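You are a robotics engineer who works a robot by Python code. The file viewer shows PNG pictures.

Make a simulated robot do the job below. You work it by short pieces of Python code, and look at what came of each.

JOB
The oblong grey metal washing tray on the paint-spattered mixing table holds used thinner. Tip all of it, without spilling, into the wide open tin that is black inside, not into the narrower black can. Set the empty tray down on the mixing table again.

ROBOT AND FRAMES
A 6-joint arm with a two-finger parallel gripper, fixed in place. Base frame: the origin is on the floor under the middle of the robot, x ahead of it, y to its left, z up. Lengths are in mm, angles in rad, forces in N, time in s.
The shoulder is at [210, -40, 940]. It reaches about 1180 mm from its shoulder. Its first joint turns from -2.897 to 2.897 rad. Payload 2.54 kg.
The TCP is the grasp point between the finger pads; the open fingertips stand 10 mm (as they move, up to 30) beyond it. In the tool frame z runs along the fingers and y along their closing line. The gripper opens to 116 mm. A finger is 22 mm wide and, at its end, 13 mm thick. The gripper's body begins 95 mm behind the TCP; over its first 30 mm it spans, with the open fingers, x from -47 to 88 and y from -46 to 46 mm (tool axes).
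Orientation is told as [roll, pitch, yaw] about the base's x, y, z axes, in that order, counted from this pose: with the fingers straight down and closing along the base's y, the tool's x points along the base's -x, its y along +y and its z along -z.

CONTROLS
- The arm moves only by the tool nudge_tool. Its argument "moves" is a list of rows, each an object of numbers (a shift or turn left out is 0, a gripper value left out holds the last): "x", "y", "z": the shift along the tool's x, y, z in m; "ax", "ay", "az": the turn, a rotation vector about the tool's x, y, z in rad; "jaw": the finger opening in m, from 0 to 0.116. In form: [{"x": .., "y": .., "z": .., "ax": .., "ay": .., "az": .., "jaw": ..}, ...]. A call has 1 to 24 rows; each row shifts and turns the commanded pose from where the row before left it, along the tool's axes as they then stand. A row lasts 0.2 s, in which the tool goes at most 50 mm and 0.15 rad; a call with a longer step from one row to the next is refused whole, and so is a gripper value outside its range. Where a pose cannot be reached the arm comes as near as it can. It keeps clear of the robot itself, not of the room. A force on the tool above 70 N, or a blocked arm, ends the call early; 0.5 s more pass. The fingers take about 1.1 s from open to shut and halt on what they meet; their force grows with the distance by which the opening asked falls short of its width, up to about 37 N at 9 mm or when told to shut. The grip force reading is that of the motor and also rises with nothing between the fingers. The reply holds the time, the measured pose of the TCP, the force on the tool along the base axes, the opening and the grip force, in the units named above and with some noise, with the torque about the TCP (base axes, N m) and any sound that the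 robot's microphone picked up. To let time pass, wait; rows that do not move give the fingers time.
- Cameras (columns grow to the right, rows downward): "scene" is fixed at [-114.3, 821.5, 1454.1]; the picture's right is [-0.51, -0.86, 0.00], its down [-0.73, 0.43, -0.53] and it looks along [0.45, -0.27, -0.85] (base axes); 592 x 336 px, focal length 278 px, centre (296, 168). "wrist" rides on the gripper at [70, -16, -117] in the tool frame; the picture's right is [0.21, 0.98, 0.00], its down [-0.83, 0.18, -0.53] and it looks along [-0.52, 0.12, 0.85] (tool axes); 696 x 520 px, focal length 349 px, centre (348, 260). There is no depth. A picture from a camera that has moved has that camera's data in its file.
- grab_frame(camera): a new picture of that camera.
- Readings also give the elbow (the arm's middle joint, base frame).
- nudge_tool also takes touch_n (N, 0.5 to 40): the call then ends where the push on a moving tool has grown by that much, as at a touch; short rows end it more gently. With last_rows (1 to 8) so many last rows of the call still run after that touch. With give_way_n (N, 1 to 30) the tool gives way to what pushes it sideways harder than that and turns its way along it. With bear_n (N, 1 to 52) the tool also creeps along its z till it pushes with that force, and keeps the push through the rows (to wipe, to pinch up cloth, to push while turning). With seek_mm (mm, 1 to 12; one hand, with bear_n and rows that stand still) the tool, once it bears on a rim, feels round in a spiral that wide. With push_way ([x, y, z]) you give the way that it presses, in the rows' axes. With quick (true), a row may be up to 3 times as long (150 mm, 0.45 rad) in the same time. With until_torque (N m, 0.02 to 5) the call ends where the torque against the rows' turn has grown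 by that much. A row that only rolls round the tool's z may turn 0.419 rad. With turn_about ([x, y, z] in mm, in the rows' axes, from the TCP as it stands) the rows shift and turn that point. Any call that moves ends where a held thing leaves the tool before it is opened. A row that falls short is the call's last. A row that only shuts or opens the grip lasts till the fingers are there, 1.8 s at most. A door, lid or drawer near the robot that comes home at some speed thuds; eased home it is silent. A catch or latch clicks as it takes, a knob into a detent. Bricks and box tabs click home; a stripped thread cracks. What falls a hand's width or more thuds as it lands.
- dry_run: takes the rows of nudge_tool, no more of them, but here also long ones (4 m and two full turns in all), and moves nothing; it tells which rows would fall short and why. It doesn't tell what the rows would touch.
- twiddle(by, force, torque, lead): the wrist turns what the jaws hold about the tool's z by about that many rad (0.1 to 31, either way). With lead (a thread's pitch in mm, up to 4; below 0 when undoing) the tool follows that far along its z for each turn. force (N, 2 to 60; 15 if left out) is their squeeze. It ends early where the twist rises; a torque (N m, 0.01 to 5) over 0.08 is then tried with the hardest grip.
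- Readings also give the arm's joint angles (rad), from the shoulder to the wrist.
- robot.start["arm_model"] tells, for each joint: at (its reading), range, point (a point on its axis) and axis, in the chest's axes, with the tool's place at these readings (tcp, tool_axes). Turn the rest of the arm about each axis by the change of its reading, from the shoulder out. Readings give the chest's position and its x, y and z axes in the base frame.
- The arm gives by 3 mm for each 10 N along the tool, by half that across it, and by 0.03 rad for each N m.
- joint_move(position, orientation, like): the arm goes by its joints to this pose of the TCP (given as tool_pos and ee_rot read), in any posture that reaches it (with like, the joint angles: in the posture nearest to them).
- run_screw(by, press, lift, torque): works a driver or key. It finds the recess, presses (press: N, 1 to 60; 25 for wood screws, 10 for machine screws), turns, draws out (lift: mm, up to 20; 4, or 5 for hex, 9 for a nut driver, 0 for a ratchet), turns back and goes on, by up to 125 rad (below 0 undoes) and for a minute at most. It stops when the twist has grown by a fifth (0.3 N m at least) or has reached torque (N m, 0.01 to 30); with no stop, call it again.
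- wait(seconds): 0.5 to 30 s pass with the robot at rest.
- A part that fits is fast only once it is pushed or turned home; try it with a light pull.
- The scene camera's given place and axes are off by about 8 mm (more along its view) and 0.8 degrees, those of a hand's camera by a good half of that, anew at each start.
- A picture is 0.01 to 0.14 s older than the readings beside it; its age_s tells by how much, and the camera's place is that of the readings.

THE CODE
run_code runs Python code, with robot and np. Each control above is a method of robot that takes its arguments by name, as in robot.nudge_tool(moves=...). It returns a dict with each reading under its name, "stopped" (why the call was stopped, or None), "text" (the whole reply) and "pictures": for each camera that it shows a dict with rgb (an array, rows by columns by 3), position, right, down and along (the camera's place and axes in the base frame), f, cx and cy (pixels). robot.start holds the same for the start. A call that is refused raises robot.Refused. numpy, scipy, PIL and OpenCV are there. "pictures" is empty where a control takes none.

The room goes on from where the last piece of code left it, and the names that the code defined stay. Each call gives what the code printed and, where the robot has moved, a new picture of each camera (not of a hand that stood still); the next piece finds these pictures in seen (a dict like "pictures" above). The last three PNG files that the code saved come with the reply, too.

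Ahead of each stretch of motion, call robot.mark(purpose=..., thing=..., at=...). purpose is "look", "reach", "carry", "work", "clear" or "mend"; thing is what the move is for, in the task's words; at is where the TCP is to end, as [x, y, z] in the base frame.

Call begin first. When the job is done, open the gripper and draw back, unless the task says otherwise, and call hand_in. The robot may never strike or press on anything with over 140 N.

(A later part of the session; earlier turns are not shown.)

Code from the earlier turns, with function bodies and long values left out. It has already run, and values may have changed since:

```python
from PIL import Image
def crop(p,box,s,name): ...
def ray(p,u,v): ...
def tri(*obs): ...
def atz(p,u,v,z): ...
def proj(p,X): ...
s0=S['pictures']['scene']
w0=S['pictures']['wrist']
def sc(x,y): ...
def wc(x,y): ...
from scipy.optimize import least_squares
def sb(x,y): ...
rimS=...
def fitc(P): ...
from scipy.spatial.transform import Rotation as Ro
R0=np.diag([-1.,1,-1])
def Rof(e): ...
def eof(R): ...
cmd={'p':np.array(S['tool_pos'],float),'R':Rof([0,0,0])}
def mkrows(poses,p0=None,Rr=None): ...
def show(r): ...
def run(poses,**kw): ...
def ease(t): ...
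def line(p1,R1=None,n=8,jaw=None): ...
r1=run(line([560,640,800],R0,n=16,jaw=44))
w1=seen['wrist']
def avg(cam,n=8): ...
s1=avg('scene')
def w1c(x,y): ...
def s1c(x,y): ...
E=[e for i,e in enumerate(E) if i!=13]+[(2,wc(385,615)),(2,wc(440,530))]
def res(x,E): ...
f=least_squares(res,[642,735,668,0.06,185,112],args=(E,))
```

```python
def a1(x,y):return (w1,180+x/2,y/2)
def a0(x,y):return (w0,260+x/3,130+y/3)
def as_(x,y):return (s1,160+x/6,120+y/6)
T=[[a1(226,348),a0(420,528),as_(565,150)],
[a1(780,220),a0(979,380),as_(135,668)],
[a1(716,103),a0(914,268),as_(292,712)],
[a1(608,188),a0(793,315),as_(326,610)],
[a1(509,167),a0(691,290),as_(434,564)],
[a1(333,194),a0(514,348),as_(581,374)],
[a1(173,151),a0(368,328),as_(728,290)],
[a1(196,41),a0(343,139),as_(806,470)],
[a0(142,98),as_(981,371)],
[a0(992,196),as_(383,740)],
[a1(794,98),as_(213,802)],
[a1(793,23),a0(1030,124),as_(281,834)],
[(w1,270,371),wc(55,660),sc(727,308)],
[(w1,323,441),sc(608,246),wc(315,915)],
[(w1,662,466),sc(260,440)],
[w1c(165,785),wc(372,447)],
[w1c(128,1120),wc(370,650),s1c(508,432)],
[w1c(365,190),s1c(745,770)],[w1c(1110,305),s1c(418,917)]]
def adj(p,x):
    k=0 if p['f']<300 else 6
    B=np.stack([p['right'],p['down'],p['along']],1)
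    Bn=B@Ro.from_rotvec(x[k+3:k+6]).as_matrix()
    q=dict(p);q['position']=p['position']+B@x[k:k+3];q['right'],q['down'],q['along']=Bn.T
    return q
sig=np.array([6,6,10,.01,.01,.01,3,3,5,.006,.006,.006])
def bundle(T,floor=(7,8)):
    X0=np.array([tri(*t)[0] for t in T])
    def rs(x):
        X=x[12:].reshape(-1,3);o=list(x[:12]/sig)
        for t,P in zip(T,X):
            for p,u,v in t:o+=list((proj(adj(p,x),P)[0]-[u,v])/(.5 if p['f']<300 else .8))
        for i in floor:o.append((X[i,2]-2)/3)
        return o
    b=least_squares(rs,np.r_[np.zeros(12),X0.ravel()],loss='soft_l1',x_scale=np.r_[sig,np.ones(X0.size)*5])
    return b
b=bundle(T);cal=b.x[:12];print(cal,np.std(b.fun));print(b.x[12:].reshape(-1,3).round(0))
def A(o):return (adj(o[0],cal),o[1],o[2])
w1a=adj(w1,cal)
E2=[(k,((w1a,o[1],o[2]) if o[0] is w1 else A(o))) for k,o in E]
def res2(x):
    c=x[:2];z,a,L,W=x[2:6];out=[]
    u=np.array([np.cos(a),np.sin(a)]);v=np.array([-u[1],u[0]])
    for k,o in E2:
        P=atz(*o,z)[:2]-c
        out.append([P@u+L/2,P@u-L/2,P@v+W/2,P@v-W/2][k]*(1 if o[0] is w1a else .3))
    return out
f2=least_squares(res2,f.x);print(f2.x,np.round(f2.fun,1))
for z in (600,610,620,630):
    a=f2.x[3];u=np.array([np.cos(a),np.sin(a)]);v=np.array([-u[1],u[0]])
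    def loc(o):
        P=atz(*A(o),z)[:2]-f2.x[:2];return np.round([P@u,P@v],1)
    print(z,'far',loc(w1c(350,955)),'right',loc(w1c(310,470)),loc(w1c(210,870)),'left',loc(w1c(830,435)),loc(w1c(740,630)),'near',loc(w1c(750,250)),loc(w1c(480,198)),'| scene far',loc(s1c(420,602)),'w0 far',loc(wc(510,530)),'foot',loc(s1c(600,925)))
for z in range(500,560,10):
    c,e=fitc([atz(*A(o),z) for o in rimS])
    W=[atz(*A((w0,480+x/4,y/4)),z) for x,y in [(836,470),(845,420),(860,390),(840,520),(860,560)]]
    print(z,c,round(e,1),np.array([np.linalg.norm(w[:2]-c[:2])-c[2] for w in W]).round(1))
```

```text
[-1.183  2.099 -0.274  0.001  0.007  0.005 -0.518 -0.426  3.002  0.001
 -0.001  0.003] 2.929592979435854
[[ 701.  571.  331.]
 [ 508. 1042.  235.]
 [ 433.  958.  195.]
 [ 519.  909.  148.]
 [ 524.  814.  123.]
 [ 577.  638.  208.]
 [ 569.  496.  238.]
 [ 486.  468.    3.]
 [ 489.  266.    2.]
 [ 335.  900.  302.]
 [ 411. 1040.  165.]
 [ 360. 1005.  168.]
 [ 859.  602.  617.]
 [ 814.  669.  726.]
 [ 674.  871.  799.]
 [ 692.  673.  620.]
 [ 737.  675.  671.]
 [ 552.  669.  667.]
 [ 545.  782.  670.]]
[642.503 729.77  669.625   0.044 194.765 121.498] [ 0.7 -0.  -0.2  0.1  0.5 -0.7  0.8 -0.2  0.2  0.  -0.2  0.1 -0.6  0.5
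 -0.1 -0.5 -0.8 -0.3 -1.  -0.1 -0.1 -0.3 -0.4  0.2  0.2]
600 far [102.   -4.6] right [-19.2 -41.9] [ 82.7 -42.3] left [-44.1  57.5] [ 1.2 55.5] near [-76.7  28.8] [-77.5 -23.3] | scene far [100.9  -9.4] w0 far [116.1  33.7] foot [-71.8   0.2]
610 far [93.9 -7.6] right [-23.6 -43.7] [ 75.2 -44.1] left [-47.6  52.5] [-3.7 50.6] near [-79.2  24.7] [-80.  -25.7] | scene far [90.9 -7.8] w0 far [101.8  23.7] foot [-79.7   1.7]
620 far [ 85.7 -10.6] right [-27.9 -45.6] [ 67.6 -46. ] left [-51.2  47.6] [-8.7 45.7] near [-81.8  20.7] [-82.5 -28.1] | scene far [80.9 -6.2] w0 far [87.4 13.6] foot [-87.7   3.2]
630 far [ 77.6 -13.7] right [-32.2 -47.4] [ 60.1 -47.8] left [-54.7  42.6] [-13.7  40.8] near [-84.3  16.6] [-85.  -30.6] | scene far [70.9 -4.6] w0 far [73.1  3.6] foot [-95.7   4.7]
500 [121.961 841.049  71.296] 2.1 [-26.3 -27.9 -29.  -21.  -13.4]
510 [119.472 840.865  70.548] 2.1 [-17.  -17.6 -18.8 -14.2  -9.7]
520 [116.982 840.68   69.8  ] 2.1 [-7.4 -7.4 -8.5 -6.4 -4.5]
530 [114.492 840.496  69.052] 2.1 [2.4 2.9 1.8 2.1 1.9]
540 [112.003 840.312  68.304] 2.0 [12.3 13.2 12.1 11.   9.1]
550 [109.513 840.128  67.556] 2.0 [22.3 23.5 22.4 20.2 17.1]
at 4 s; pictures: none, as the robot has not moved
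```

```python
# fingertip place from the wrist picture
camT={'position':np.array([70,-16,-117.]),'right':R0.T@w1['right'],'down':R0.T@w1['down'],'along':R0.T@w1['along'],'f':348.7,'cx':348,'cy':260}
for q in [(428,457),(357,655),(478,560),(402,785),(492,625),(418,860)]:
    o,d=ray(camT,*w1c(*q)[1:]);print(q,o+d*(21.75-o[1])/d[1])
Rz=lambda a:Ro.from_euler('z',a).as_matrix()
trayC=np.array([642.5,730.3,670]);trayYaw=0.046
Rg=Rof([0.22,0,0]);pg=np.array([0,-56,-12.])   # tool in the tray frame
lip=np.array([-93,56.5,0.]);dT=np.radians(135)
tin=np.array([115,840.5,528.])
def pour(th,az,back=6,clear=20):
    d=np.array([np.cos(az),np.sin(az),0]);ax=np.cross([0,0,1],d)
    Rt=Ro.from_rotvec(ax*th).as_matrix()@Rz(az-dT)
    drop=62*np.cos(th)-17*np.sin(th)
    h=clear+0.5*(drop+np.sqrt(drop**2+15**2))
    L=tin+[0,0,h]-d*back
    return L+Rt@(pg-lip),Rt@Rg
for azd in (190,197,205):
    ps=[pour(np.radians(t),np.radians(azd)) for t in (0,10,20,40,60,80,95,110)]
    print(azd,robot.dry_run(moves=mkrows(ps))['text'])
    for p,R in ps:
        wcn=p-245*R[:,2];h=np.hypot(wcn[0]-210,wcn[1]+40)-100
        print('  ',p.round(0),wcn.round(0),round(np.hypot(h,wcn[2]-940)))
```

```text
(428, 457) [14.363 21.75  21.564]
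(357, 655) [-6.879 21.75  22.992]
(478, 560) [16.277 21.75  -1.128]
(402, 785) [-3.641 21.75  -2.659]
(492, 625) [15.266 21.75  -9.186]
(418, 860) [ -3.726  21.75  -12.372]
190 would fall short: row 7, 8 (row 7: joint 2 at its end (1 is at the shoulder); short by 10.0 mm and 0.07 rad; no clear posture reaches the last pose from here; it does with the tool turned by [-0.192, 0.349, 0.349] rad about the base axes)
   [266. 853. 599.] [310. 823. 838.] 775
   [266. 853. 620.] [269. 815. 863.] 761
   [262. 852. 640.] [223. 807. 878.] 750
   [241. 849. 670.] [124. 790. 878.] 737
   [205. 842. 687.] [ 26. 772. 839.] 740
   [160. 834. 694.] [-59. 757. 773.] 760
   [123. 828. 696.] [-109.  749.  713.] 784
   [ 85. 821. 690.] [-142.  743.  644.] 814
197 would fall short: row 8 (row 8: joint 2 at its end (1 is at the shoulder); short by 33.0 mm and 0.227 rad; no clear posture reaches the last pose from here; it does with the tool turned by [-0.122, 0.157, 0.175] rad about the base axes)
   [264. 872. 599.] [311. 846. 838.] 799
   [264. 872. 620.] [271. 834. 863.] 780
   [259. 870. 640.] [226. 821. 878.] 763
   [239. 864. 670.] [130. 791. 878.] 738
   [204. 853. 687.] [ 35. 762. 839.] 728
   [160. 840. 694.] [-48. 737. 773.] 738
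   [124. 829. 696.] [-96. 722. 713.] 756
   [ 88. 818. 690.] [-128.  712.  644.] 783
205 would fall short: row 1, 8 (row 1: joint 2 at its end (1 is at the shoulder); short by 10.0 mm and 0.017 rad; no clear posture reaches the last pose from here; it does with the tool turned by [-0.14, 0.209, -0.017] rad about the base axes)
   [258. 892. 599.] [308. 874. 838.] 825
   [258. 892. 620.] [270. 856. 863.] 802
   [254. 890. 640.] [228. 836. 878.] 779
   [234. 881. 670.] [137. 794. 878.] 740
   [202. 866. 687.] [ 47. 752. 839.] 716
   [160. 846. 694.] [-32. 715. 773.] 713
   [126. 830. 696.] [-77. 694. 713.] 725
   [ 91. 814. 690.] [-108.  680.  644.] 748
at 4 s; pictures: scene, wrist
```

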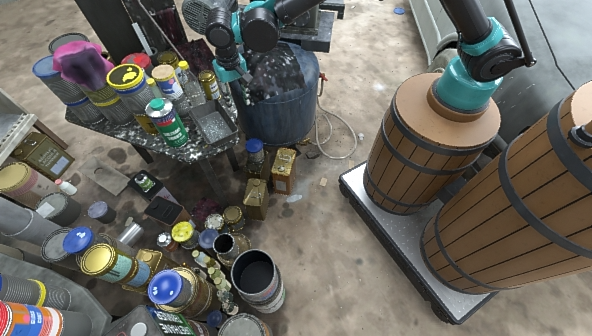

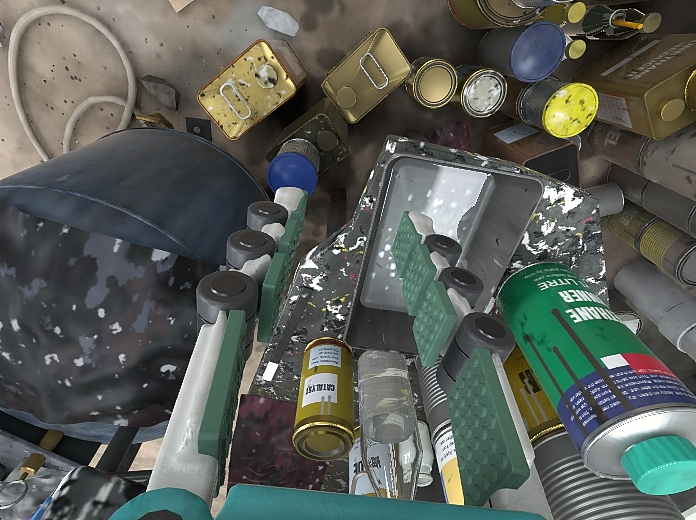

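```python
def azof(th):return np.radians(192+24*np.degrees(th)/100)
ps=[pour(np.radians(t),azof(np.radians(t))) for t in (0,10,20,40,60,80,95,105,112)]
print(robot.dry_run(moves=mkrows(ps))['text'])
cmd['p']=np.array(r1['tool_pos'],float)
Rgr=Rz(trayYaw)@Rg;pgr=trayC+Rz(trayYaw)@pg
print(pgr)
robot.mark(purpose='reach',thing='grey metal washing tray',at=[float(v) for v in pgr])
r2=run(line(pgr-62*Rgr[:,2],Rgr,n=7,jaw=36))
w2=avg('wrist',3)
from PIL import ImageDraw
def overlay(p,polys,name,s=2,box=None):
    im=Image.fromarray(np.asarray(p['rgb']).astype(np.uint8))
    box=box or (0,0,im.width,im.height);im=im.crop(box);im=im.resize((im.width*s,im.height*s),Image.LANCZOS);d=ImageDraw.Draw(im)
    for P,c in polys:
        q=(proj(p,P)-box[:2])*s;d.line([tuple(v) for v in q],fill=c,width=1)
    im.save(name)
rimT=np.array([[-97.5,-60.7,0],[97.5,-60.7,0],[97.5,60.7,0],[-97.5,60.7,0],[-97.5,-60.7,0]])
overlay(adj(w2,cal),[(trayC+rimT@Rz(trayYaw).T,'red')],'a.png')
```

```text
every row is in reach
[645.075 674.359 658.   ]
clock: 5.9
tool_pos: [645.2, 663.8, 714.7]
ee_rot: [0.221, 0.002, 0.045]
contact_force: [-0.2, 0.5, 0.2]
wrist_torque: [-0.02, 0.04, 0.01]
width: 35.9
finger_force: 0.0
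joint angles: [-0.977, 0.965, 0.0, 2.215, 0.134, 1.393, 0.922]
elbow: [413.1, 265.2, 1192.7]
joints allow a turn about the tool's z of: [2.094, -3.84]
chest position: [210.0, 1.8, 938.9]
chest axes: [[1.0, 0.0001, -0.0009], [-0.0001, 1.0, -0.0018], [0.0009, 0.0018, 1.0]]
at 6 s; pictures: scene, wrist, a.png
```

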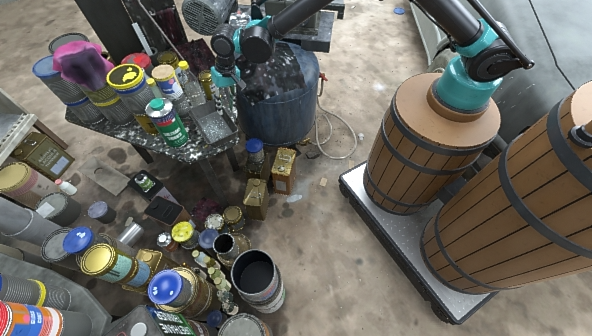

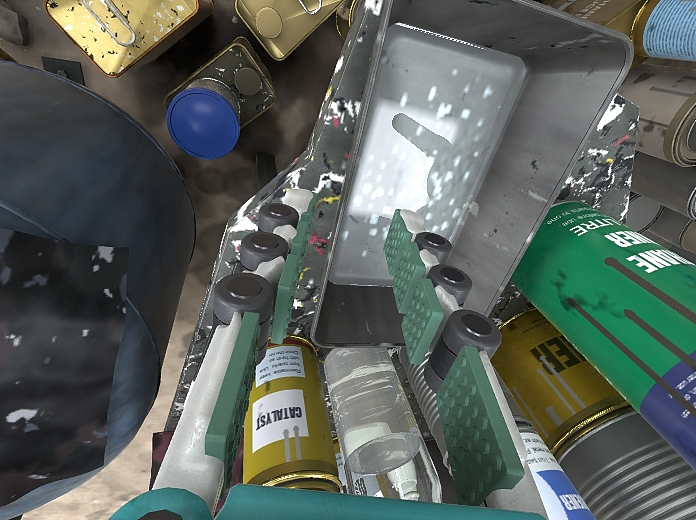

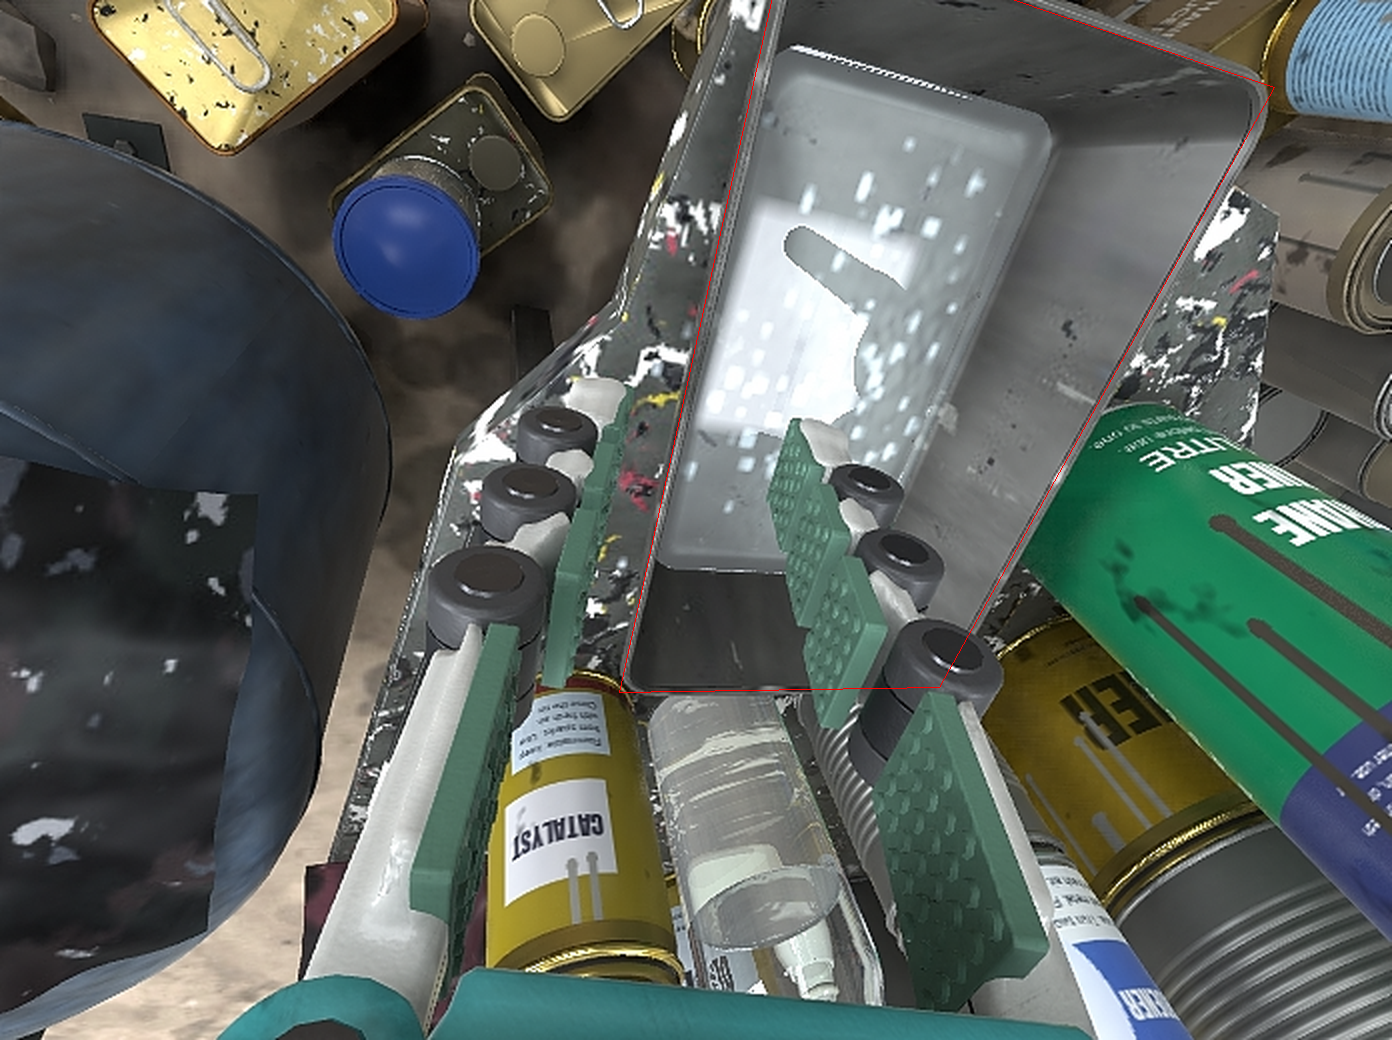

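```python
cmd['p']=cmd['p']+np.array([560,640,800])-np.array(r1['tool_pos']);print(cmd['p'])
w2a=adj(w2,cal);R2=Rof(r2['ee_rot']);p2=np.array(r2['tool_pos'])
camT={'position':R2.T@(w2a['position']-p2),'right':R2.T@w2a['right'],'down':R2.T@w2a['down'],'along':R2.T@w2a['along'],'f':348.7,'cx':348,'cy':260}
print(camT)
crop(w2,(260,170,460,370),6,'a.png')
def w2c(x,y):return (w2,x/2,y/2)
for z in (610,615,620,625):
    def loc(o):
        return (Rz(trayYaw).T@(atz(*A(o),z)-trayC))[:2].round(1)
    print(z,'far',loc(w2c(720,571)),'near',loc(w2c(880,68)),'left',loc(w2c(1010,245)),loc(w2c(915,450)),'right',loc(w2c(738,200)),loc(w2c(662,530)))
print('red',tri(A(w2c(633,487)),A(w1c(165,785)),A(wc(372,447))))
for q in [(755,70),(700,340),(640,610),(1190,235),(1020,545)]:print(q,(Rz(trayYaw).T@(atz(*A(w2c(*q)),670)-trayC)).round(1))
for zz in (20,23,26):
    out=[]
    for q in [(630,388),(793,419)]:
        o,d=ray(camT,q[0]/2,q[1]/2);out.append(o+d*(zz-o[2])/d[2])
    print(out)
```

```text
[646.197 663.243 714.006]
{'position': array([  70.688,  -15.023, -115.815]), 'right': array([0.212, 0.977, 0.001]), 'down': array([-0.827,  0.18 , -0.533]), 'along': array([-0.522,  0.112,  0.846]), 'f': 348.7, 'cx': 348, 'cy': 260}
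610 far [ 92.4 -12.2] near [-84.8  -8. ] left [-47.9  56. ] [29.8 53. ] right [-44.6 -39.8] [ 73.8 -40.2]
615 far [ 88.6 -14.4] near [-84.4 -10.3] left [-48.4  52.2] [27.5 49.3] right [-45.3 -41.3] [ 70.4 -41.8]
620 far [ 84.8 -16.6] near [-84.1 -12.6] left [-49.   48.4] [25.1 45.6] right [-45.9 -42.9] [ 67.1 -43.3]
625 far [ 81.  -18.8] near [-83.8 -14.9] left [-49.5  44.6] [22.8 41.8] right [-46.5 -44.4] [ 63.7 -44.9]
red (array([694.525, 674.622, 617.974]), [1.9, 1.9, 0.8])
(755, 70) [-75.1 -60.9   0. ]
(700, 340) [-20.9 -59.9   0. ]
(640, 610) [ 62.4 -60.    0. ]
(1190, 235) [-65.1  60.    0. ]
(1020, 545) [31.5 60.9  0. ]
[array([ 15.446, -17.105,  20.   ]), array([15.913, 17.62 , 20.   ])]
[array([ 14.226, -17.151,  23.   ]), array([14.703, 18.341, 23.   ])]
[array([ 13.005, -17.197,  26.   ]), array([13.493, 19.062, 26.   ])]
at 6 s; pictures: a.png
```

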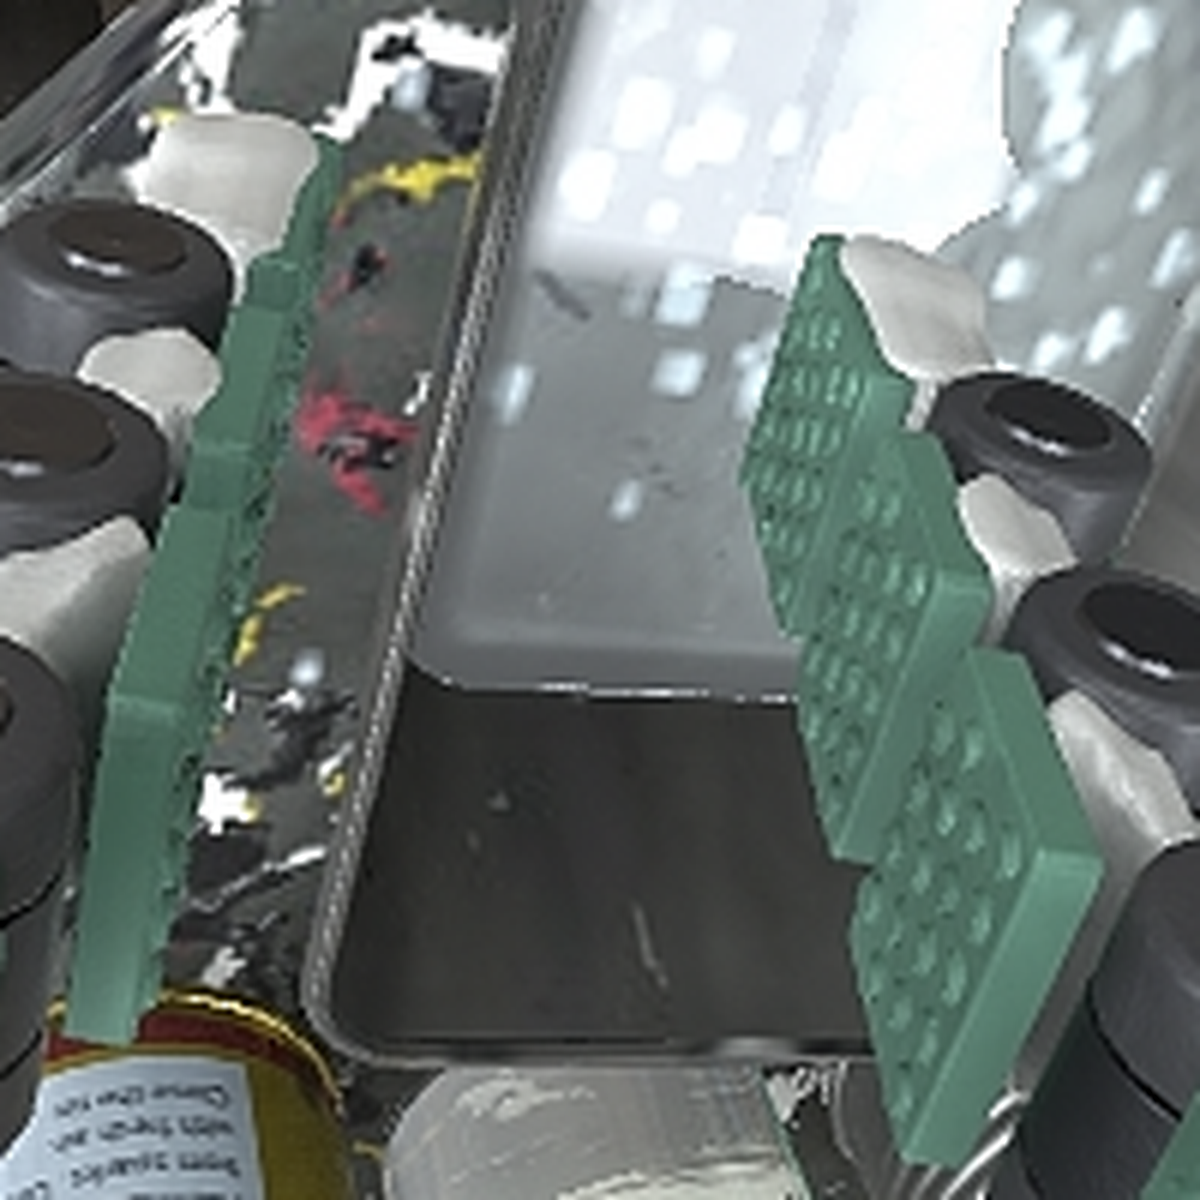

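```python
Rg=Rof([0.235,0,0]);pg=np.array([0,-55.8,-14.])
Rgr=Rz(trayYaw)@Rg;pgr=trayC+Rz(trayYaw)@pg
robot.mark(purpose='reach',thing='grey metal washing tray',at=[float(v) for v in pgr])
r3=run(line(pgr,Rgr,n=6,jaw=24)+[(pgr,Rgr,0)])
w3=avg('wrist',3)
overlay(adj(w3,cal),[(trayC+rimT@Rz(trayYaw).T,'red')],'a.png')
```

```text
clock: 8.3
tool_pos: [644.4, 675.4, 657.4]
ee_rot: [0.238, 0.003, 0.044]
contact_force: [-0.4, -1.0, -0.4]
wrist_torque: [0.05, 0.06, 0.0]
width: 2.6
finger_force: 33.9
joint angles: [-0.984, 1.065, 0.0, 2.283, 0.145, 1.379, 0.925]
elbow: [424.0, 285.7, 1156.0]
joints allow a turn about the tool's z of: [2.094, -3.84]
chest position: [210.0, 1.9, 938.9]
chest axes: [[1.0, 0.0, -0.0008], [0.0, 1.0, -0.0019], [0.0008, 0.0019, 1.0]]
at 8 s; pictures: scene, wrist, a.png
```

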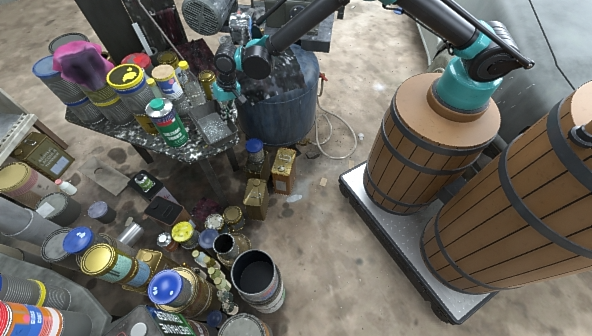

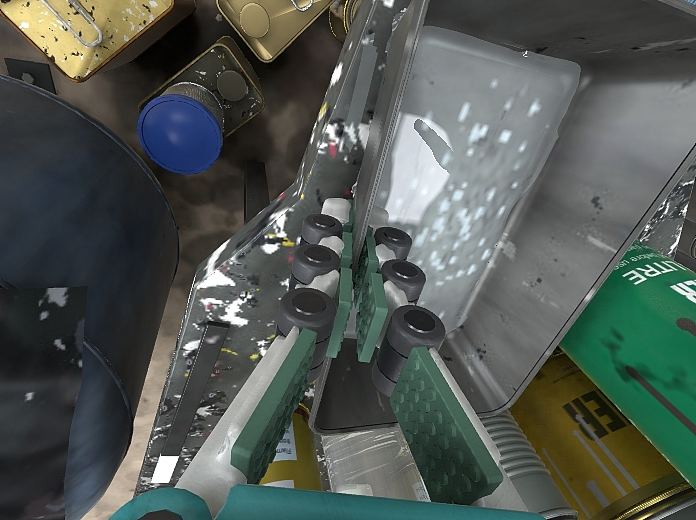

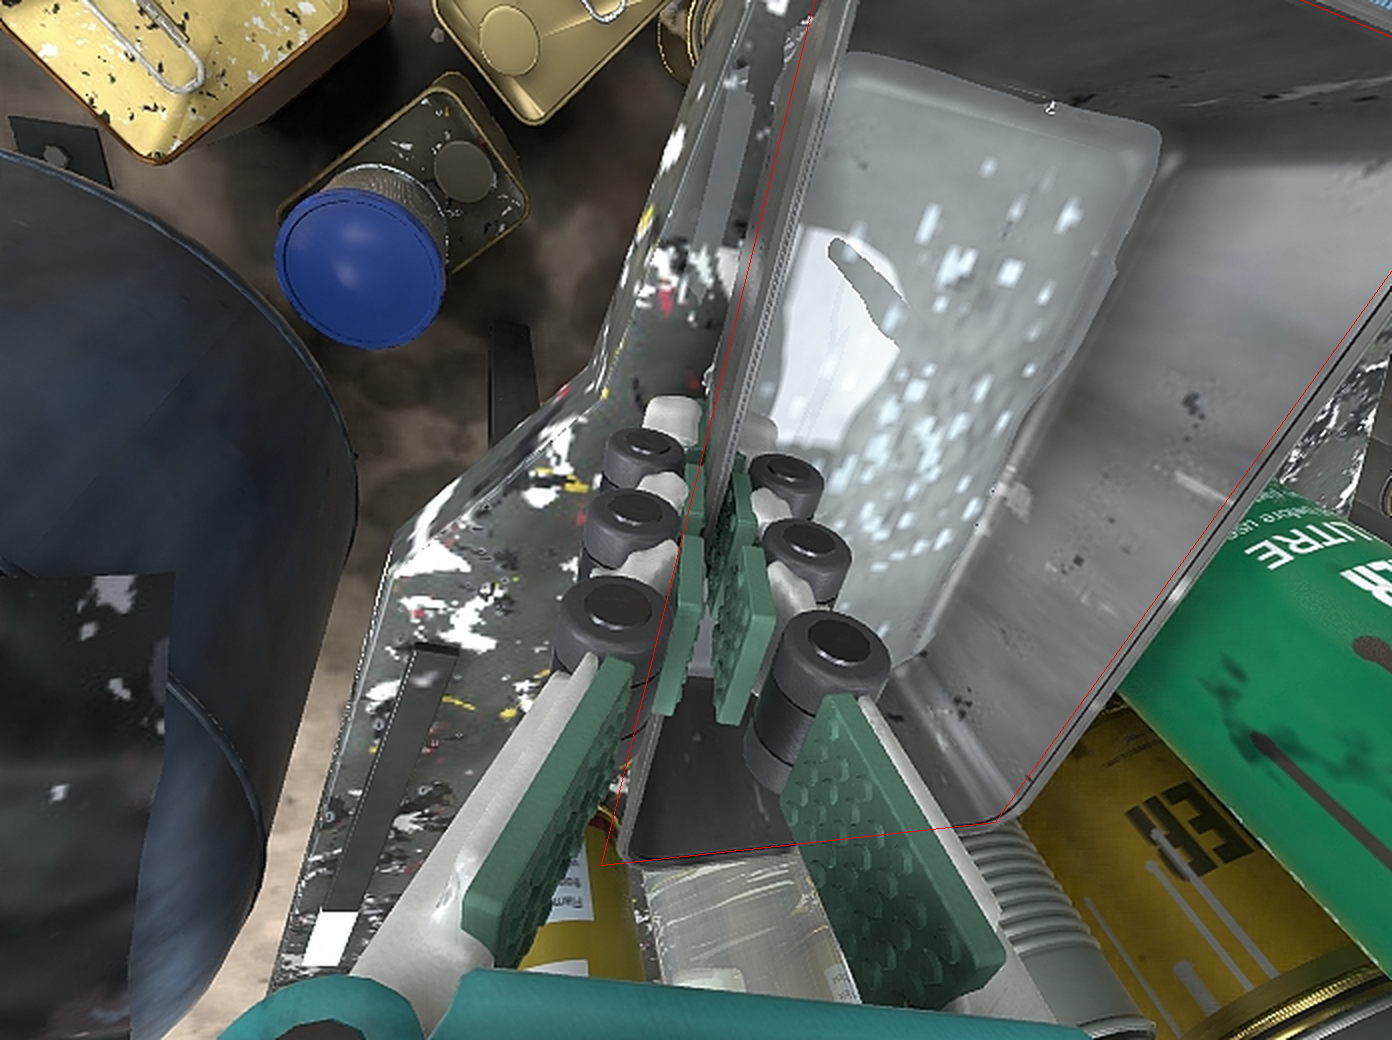

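```python
crop(w3,(290,0,470,260),5,'a.png')
crop(w2,(280,0,460,260),5,'b.png')
for q in [(740,95),(712,235),(725,95),(752,97)]:print(atz(adj(w3,cal),q[0]/2,q[1]/2,614),proj(w2a,atz(adj(w3,cal),q[0]/2,q[1]/2,614)))
```

```text
[574.517 677.014 614.   ] [[364.427  46.216]]
[600.656 678.608 614.   ] [[354.322  98.88 ]]
[575.267 674.071 614.   ] [[358.889  46.21 ]]
[574.232 679.491 614.   ] [[368.879  46.957]]
at 8 s; pictures: a.png, b.png
```

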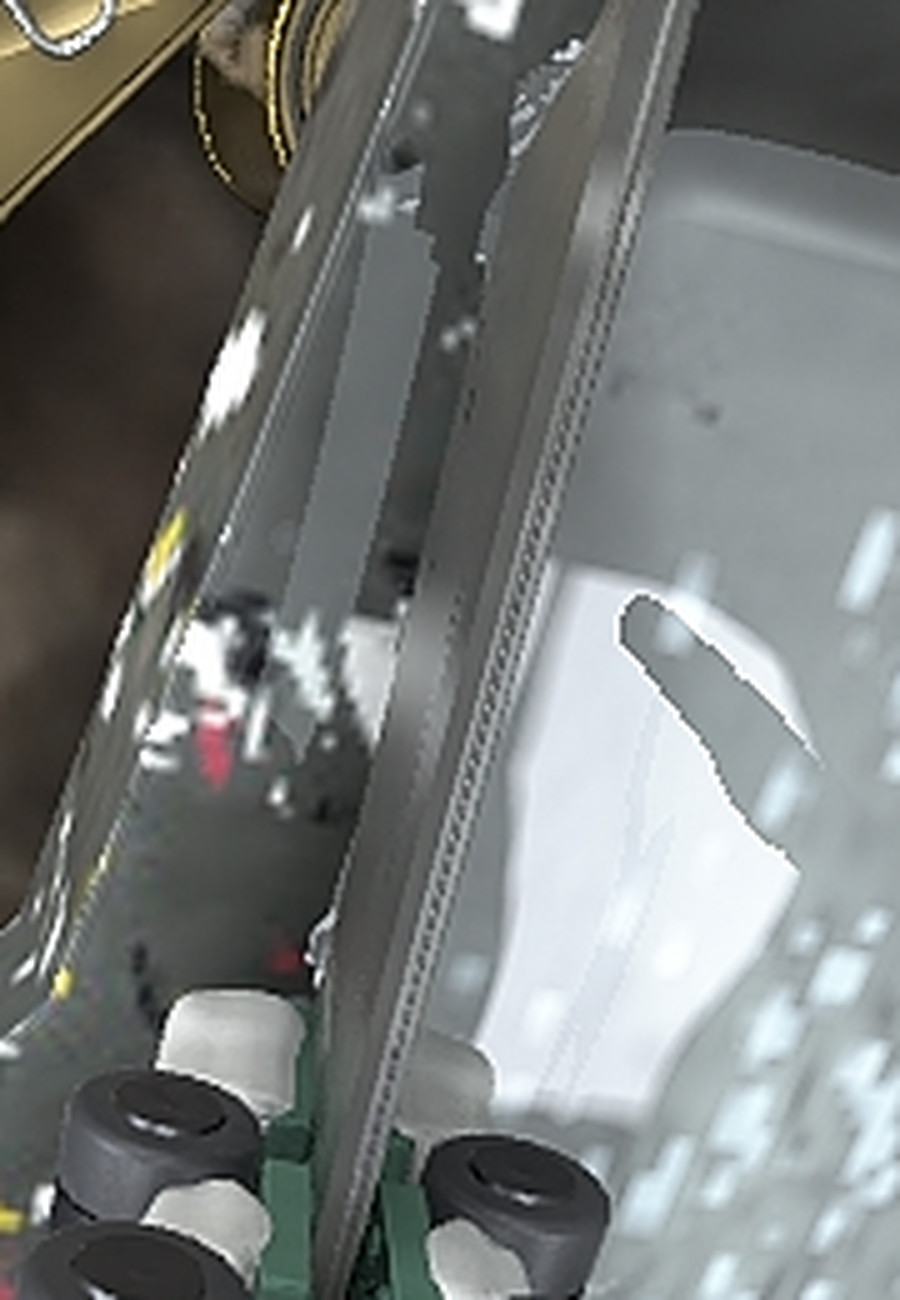

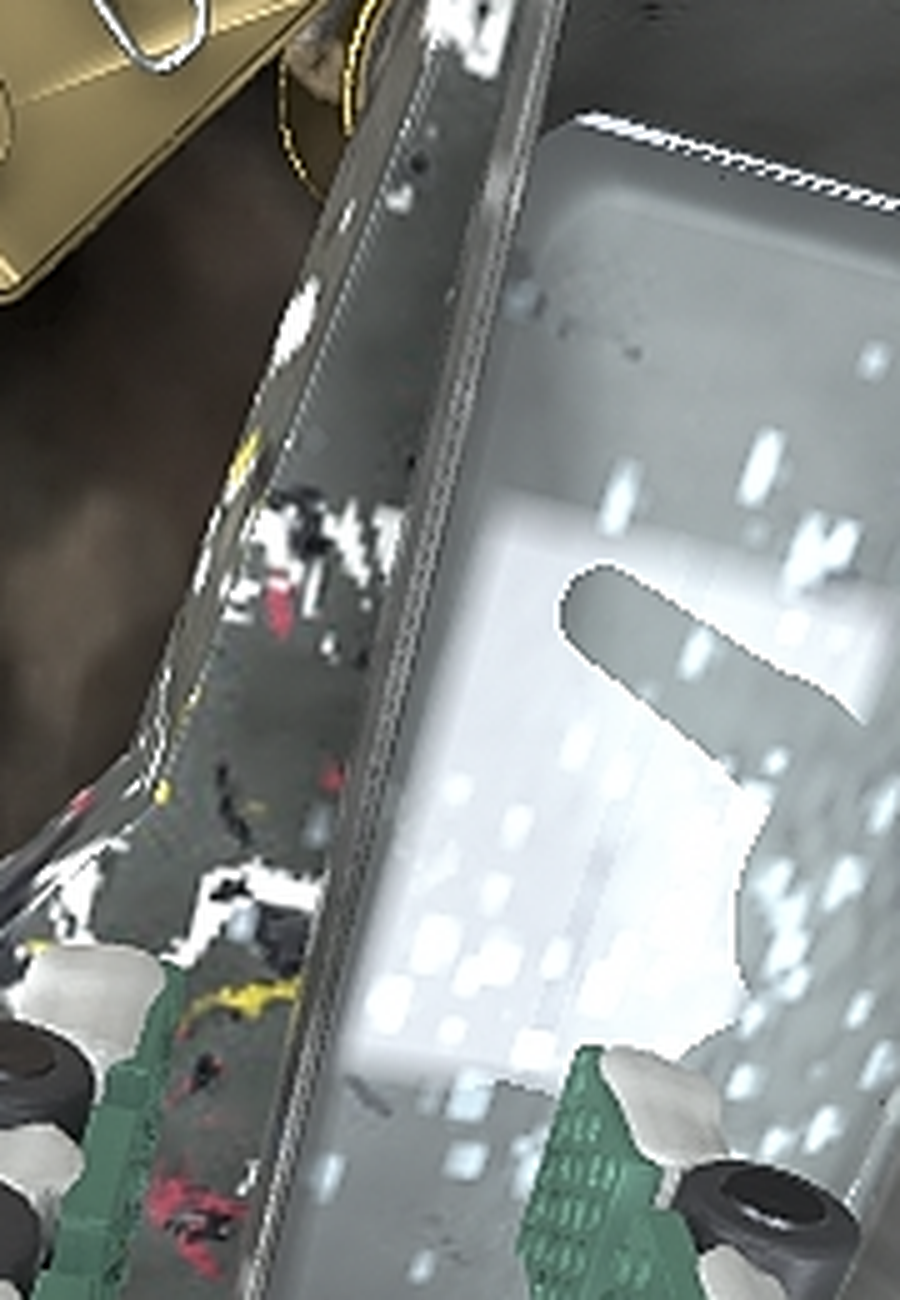

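```python
robot.mark(purpose='carry',thing='grey metal washing tray',at=[262,865,640])
pl=pgr+[-10,-4,50]
r4=run(line(pl,Rgr,n=8)+[(pl,Rgr)]*3)
w4=avg('wrist',3)
def traypose(r):
    Rt=Rof(r['ee_rot'])@Rg.T;return np.array(r['tool_pos'])-Rt@pg,Rt
c4,Rt4=traypose(r4)
overlay(adj(w4,cal),[(c4+rimT@Rt4.T,'red')],'a.png')
```

```text
clock: 10.6
tool_pos: [634.2, 671.2, 705.7]
ee_rot: [0.236, 0.002, 0.044]
contact_force: [-0.1, -0.2, -1.3]
mean force: [0.33, -0.01, -1.56]
wrist_torque: [-0.06, -0.02, 0.03]
width: 2.6
finger_force: 33.9
joint angles: [-0.991, 0.974, 0.0, 2.232, 0.141, 1.381, 0.932]
elbow: [413.8, 266.1, 1192.1]
joints allow a turn about the tool's z of: [1.92, -3.84]
chest position: [210.0, 1.9, 938.9]
chest axes: [[1.0, 0.0, -0.0008], [0.0, 1.0, -0.0019], [0.0008, 0.0019, 1.0]]
at 12 s; pictures: scene, wrist, a.png
```

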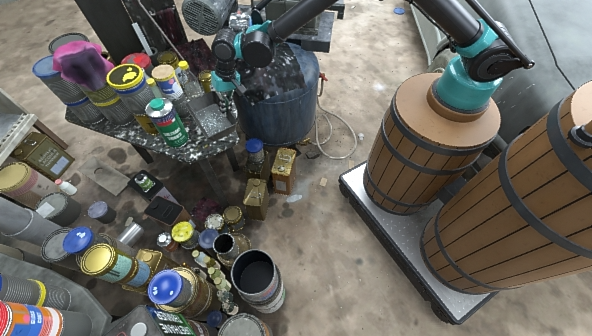

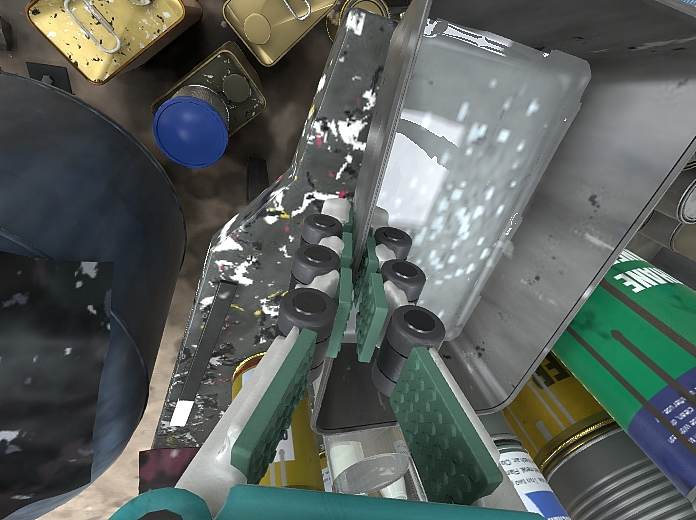

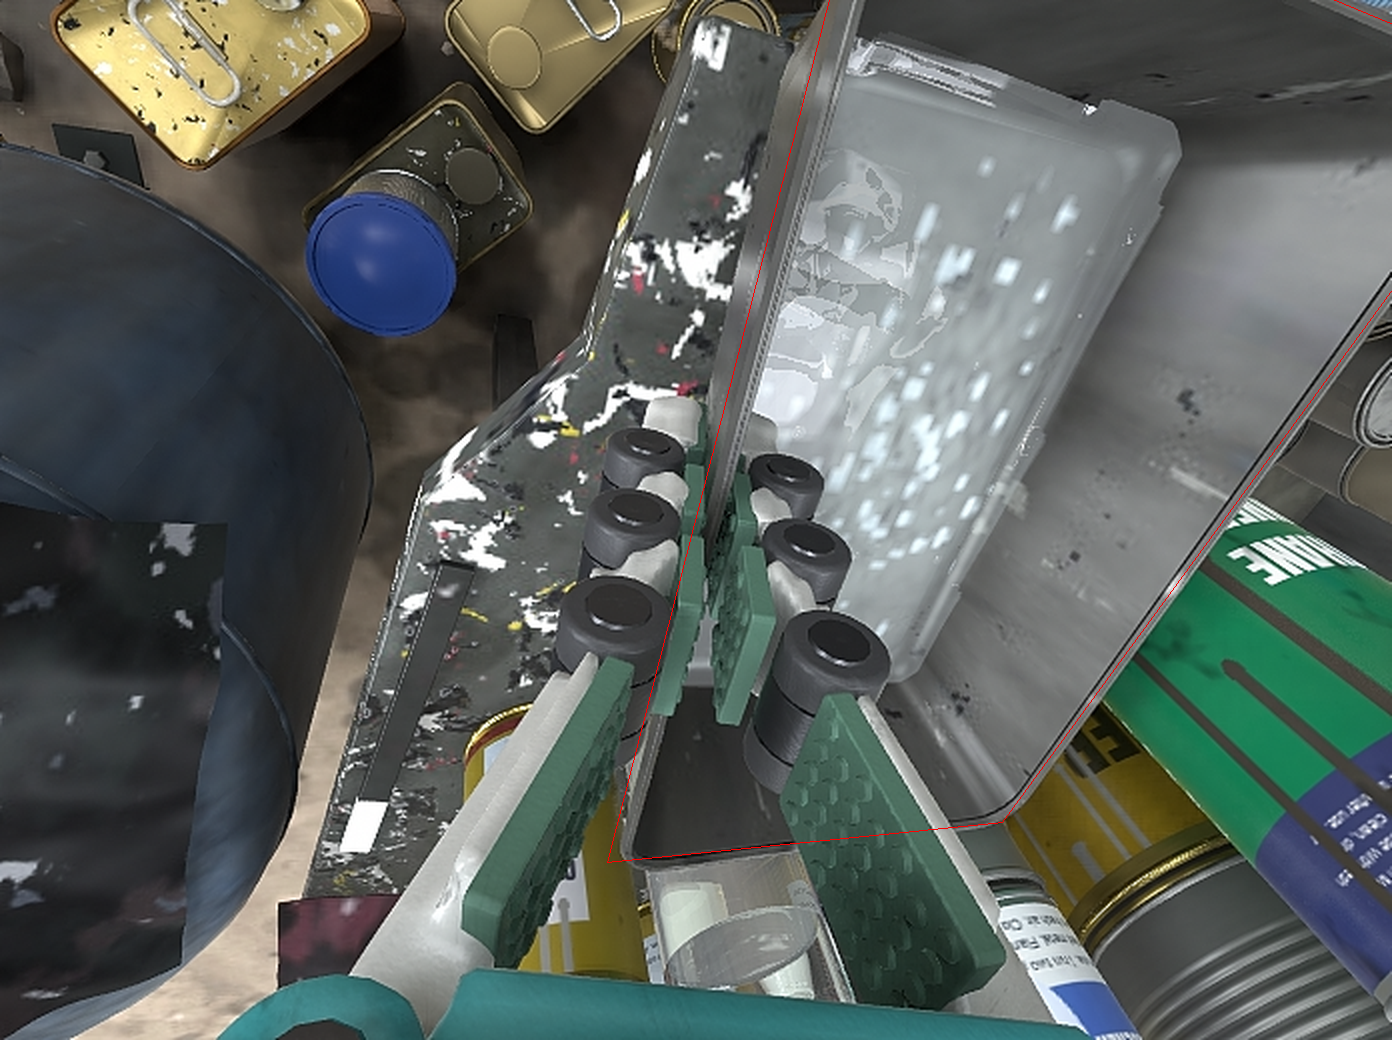

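```python
def sm(t):t=np.clip(t,0,1);return t*t*(3-2*t)
th0=np.radians(6)
pE,RE=pour(th0,azof(th0),back=8,clear=32)
def bez(P,s):
    P=[np.array(p,float) for p in P]
    while len(P)>1:P=[a+(b-a)*s for a,b in zip(P,P[1:])]
    return P[0]
ctl=[cmd['p'],cmd['p']+[-170,10,8],[pE[0]+50,pE[1]-55,712],pE]
yawE=azof(th0)-dT;dE=np.array([np.cos(azof(th0)),np.sin(azof(th0)),0]);axE=np.cross([0,0,1],dE)
path=[];n=22
for i in range(1,n+1):
    s=ease(i/n)
    Rt=Ro.from_rotvec(axE*th0*sm((s-.6)/.4)).as_matrix()@Rz(trayYaw+(yawE-trayYaw)*sm((i/n-.2)/.8))
    path.append((bez(ctl,s),Rt@Rg))
botT=np.array([[-83,-45,-63],[83,-45,-63],[83,45,-63],[-83,45,-63],[-83,-45,-63.]])
for p,R in path:
    Rt=R@Rg.T;c=p-Rt@pg;Q=c+rimT@Rt.T;B=c+botT@Rt.T
    print(p.round(0),'maxx',Q[:,0].max().round(0),'A',Q[2].round(0),'minz',B[:,2].min().round(0))
d=robot.dry_run(moves=mkrows(path));print(d['text'])
if 'every row' in d['text']:
    robot.mark(purpose='carry',thing='grey metal washing tray',at=[float(v) for v in pE])
    r5=run(path+[path[-1]]*2)
    s5=avg('scene',4)
    c5,Rt5=traypose(r5)
    ang=np.linspace(0,2*np.pi,40);tinC=tin+69*np.stack([np.cos(ang),np.sin(ang),0*ang],1)
    L=c5+Rt5@lip
    overlay(adj(s5,cal),[(c5+rimT@Rt5.T,'red'),(tinC,'lime'),(np.array([L,[L[0],L[1],528]]),'yellow')],'a.png',7,(150,170,310,330))
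```

```text
[632. 671. 706.] maxx 730.0 A [725. 792. 720.] minz 657.0
[625. 671. 706.] maxx 722.0 A [717. 792. 720.] minz 657.0
[612. 673. 707.] maxx 710.0 A [704. 793. 721.] minz 658.0
[595. 675. 708.] maxx 693.0 A [687. 796. 722.] minz 659.0
[574. 679. 708.] maxx 672.0 A [666. 800. 722.] minz 659.0
[549. 685. 709.] maxx 647.0 A [639. 808. 723.] minz 660.0
[522. 694. 709.] maxx 620.0 A [607. 820. 723.] minz 660.0
[494. 705. 709.] maxx 591.0 A [572. 835. 723.] minz 660.0
[464. 718. 707.] maxx 561.0 A [535. 852. 721.] minz 658.0
[435. 733. 705.] maxx 530.0 A [496. 872. 719.] minz 656.0
[406. 750. 701.] maxx 500.0 A [457. 893. 715.] minz 652.0
[380. 767. 695.] maxx 470.0 A [419. 914. 709.] minz 646.0
[356. 784. 689.] maxx 443.0 A [383. 934. 703.] minz 639.0
[335. 801. 680.] maxx 418.0 A [349. 952. 695.] minz 629.0
[317. 816. 671.] maxx 395.0 A [319. 968. 687.] minz 617.0
[302. 829. 661.] maxx 375.0 A [292. 980. 677.] minz 605.0
[290. 840. 651.] maxx 358.0 A [269. 990. 666.] minz 592.0
[282. 849. 642.] maxx 345.0 A [251. 997. 656.] minz 581.0
[275. 855. 634.] maxx 335.0 A [ 237. 1002.  647.] minz 572.0
[271. 860. 627.] maxx 327.0 A [ 226. 1005.  640.] minz 565.0
[269. 862. 623.] maxx 323.0 A [ 220. 1006.  636.] minz 561.0
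[268. 863. 622.] maxx 321.0 A [ 218. 1007.  635.] minz 560.0
every row is in reach
clock: 17.4
tool_pos: [265.5, 863.4, 624.8]
ee_rot: [0.162, -0.074, 1.018]
contact_force: [-0.1, -0.7, -2.1]
mean force: [-0.29, 0.03, -1.38]
wrist_torque: [0.01, -0.07, -0.02]
width: 2.6
finger_force: 34.3
joint angles: [-1.478, 1.283, 0.0, 2.096, 0.113, 1.431, 0.445]
elbow: [249.2, 387.6, 1066.7]
joints allow a turn about the tool's z of: [2.443, -3.316]
chest position: [211.1, 3.2, 939.7]
chest axes: [[1.0, 0.0, -0.0005], [0.0, 1.0, -0.0026], [0.0005, 0.0026, 1.0]]
at 17 s; pictures: scene, wrist, a.png
```

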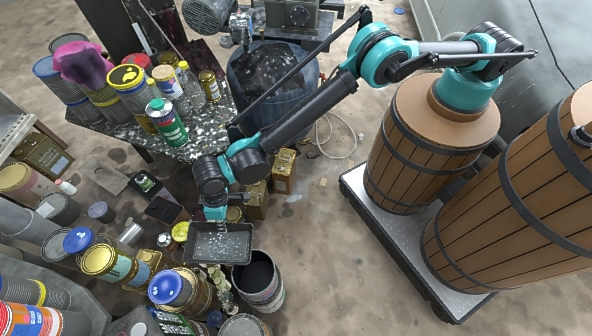

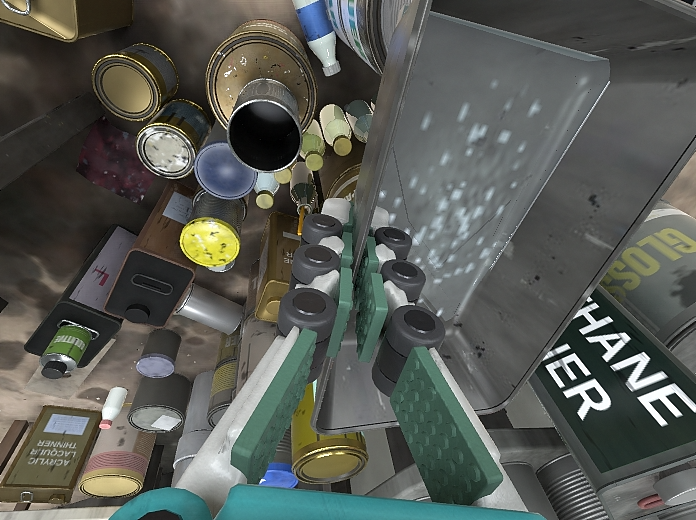

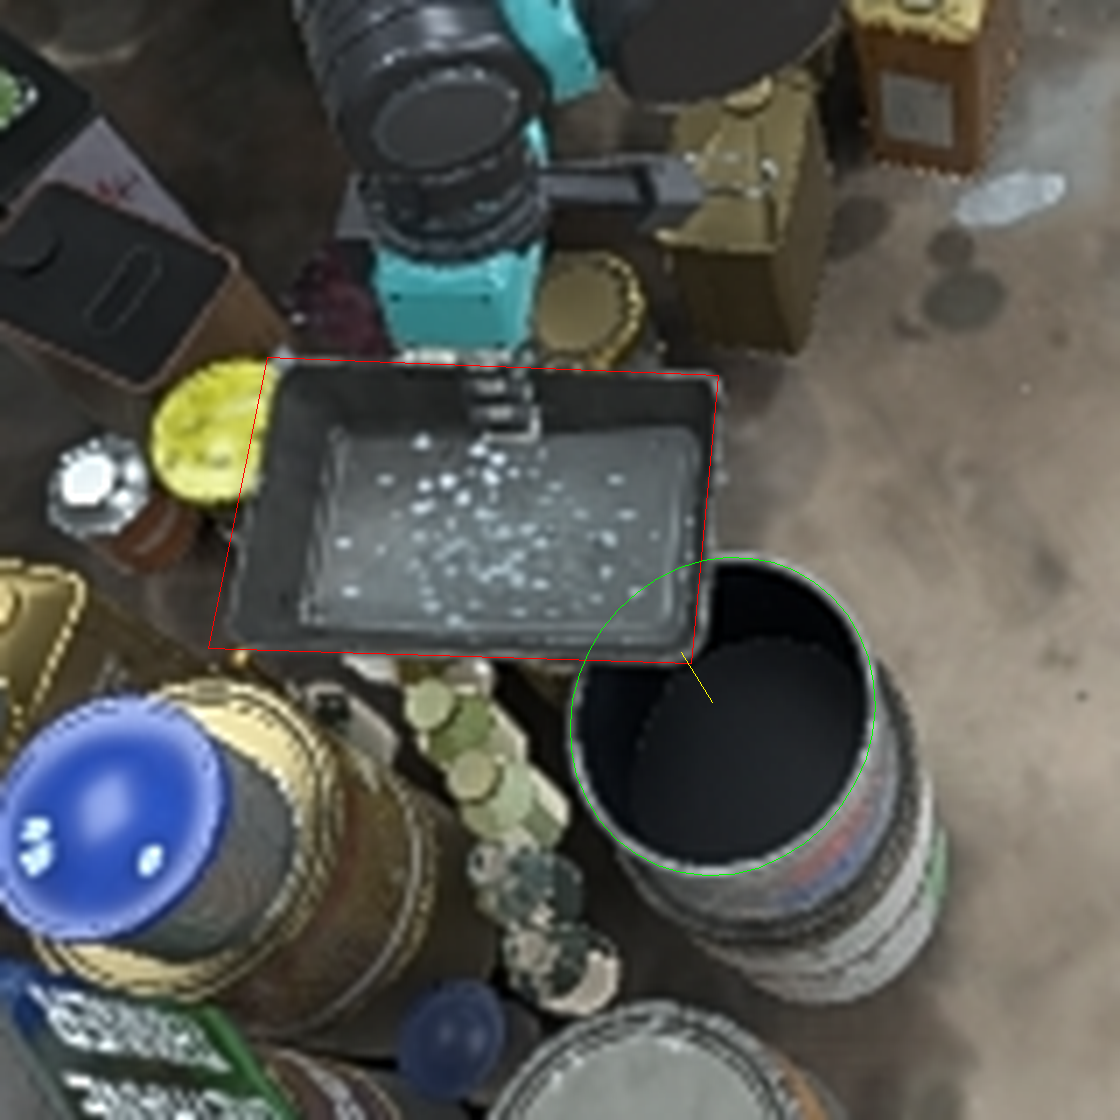

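```python
w5=seen['wrist']
T2=[list(t) for t in T]
T2[1].append((w5,210,243));T2[3].append((w5,167,150));T2[4].append((w5,124,87));T2[9].append((w5,264.5,135.5));T2[10].append((w5,264,201));T2[11].append((w5,314,161))
T2.append([(w5,329,461),(s1,97,259.5)])
b2=bundle(T2);cal2=b2.x[:12];print(cal2);X=b2.x[12:].reshape(-1,3)
for t,P in zip(T2,X):print(P.round(0),[(proj(adj(p,cal2),P)[0]-[u,v]).round(1).tolist() for p,u,v in t])
for z in range(510,550,10):
    c,e=fitc([atz(adj(o[0],cal2),o[1],o[2],z) for o in rimS])
    W=[atz(adj(w0,cal2),480+x/4,y/4,z) for x,y in [(836,470),(845,420),(860,390),(840,520),(860,560)]]
    print(z,c,round(e,1),np.array([np.linalg.norm(w[:2]-c[:2])-c[2] for w in W]).round(1))
print('blue lid',tri((adj(w5,cal2),275,477),(adj(s1,cal2),165.5,287)))
overlay(adj(w5,cal2),[(tinC,'lime'),(tinC-[0,0,140],'red')],'a.png',4,(220,0,460,200))
overlay(adj(s5,cal2),[(c5+rimT@Rt5.T,'red'),(tinC,'lime'),(np.array([L,[L[0],L[1],528]]),'yellow')],'b.png',7,(150,170,310,330))
```

```text
[-1.534 -0.559  0.118 -0.001  0.008  0.006 -1.143 -1.435  2.21   0.002
  0.     0.004]
[699. 571. 331.] [[-0.4, 0.6], [0.8, 0.0], [0.4, 0.7]]
[ 506. 1042.  237.] [[0.4, 0.5], [0.3, -0.3], [-0.0, -0.1], [-0.1, -0.7]]
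[431. 957. 196.] [[0.1, 0.2], [0.1, -0.5], [0.1, -0.2]]
[517. 909. 146.] [[-0.4, -0.5], [-0.1, -0.2], [-0.2, 0.4], [-0.5, 0.5]]
[522. 812. 128.] [[0.7, 0.1], [-0.6, 0.4], [0.2, -0.8], [0.4, -0.1]]
[575. 638. 208.] [[-0.5, 0.1], [0.5, -0.2], [-0.2, 0.0]]
[567. 496. 238.] [[0.1, 0.1], [0.1, -0.2], [0.1, -0.1]]
[484. 468.   3.] [[0.4, 0.3], [-0.3, -0.4], [0.2, -0.1]]
[487. 265.   2.] [[-0.2, 0.2], [-0.0, 0.2]]
[334. 899. 304.] [[-0.1, 0.0], [0.1, -0.1], [0.1, 0.1]]
[ 410. 1038.  169.] [[0.2, 0.2], [-0.2, -0.4], [0.4, -0.7]]
[ 325. 1042.   75.] [[0.1, -13.0], [-13.5, 0.3], [0.1, 15.9], [-6.4, 2.6]]
[858. 601. 617.] [[0.1, -0.1], [-0.1, 0.2], [0.0, 0.1]]
[813. 668. 726.] [[-0.3, -0.4], [-0.5, -0.2], [0.3, 0.2]]
[672. 870. 799.] [[-0.1, 0.2], [0.1, 0.6]]
[691. 672. 620.] [[0.2, -0.2], [-0.5, 0.4]]
[736. 674. 671.] [[0.1, -0.4], [-0.2, 0.1], [-0.1, -0.9]]
[551. 669. 668.] [[-0.1, -0.1], [-0.4, -0.1]]
[543. 780. 671.] [[0.1, 0.3], [0.8, 0.3]]
[ 411. 1259.  526.] [[0.2, -0.1], [-0.1, -0.3]]
510 [119.335 840.252  70.558] 2.1 [-18.5 -18.8 -19.8 -15.8 -11.2]
520 [116.874 840.065  69.811] 2.1 [-8.8 -8.5 -9.5 -7.9 -6. ]
530 [114.413 839.877  69.064] 2.1 [1.  1.8 0.8 0.5 0.3]
540 [111.952 839.69   68.316] 2.0 [11.  12.1 11.1  9.5  7.5]
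blue lid (array([ 278.189, 1039.927,  612.621]), [96.4, 96.4])
at 17 s; pictures: a.png, b.png
```

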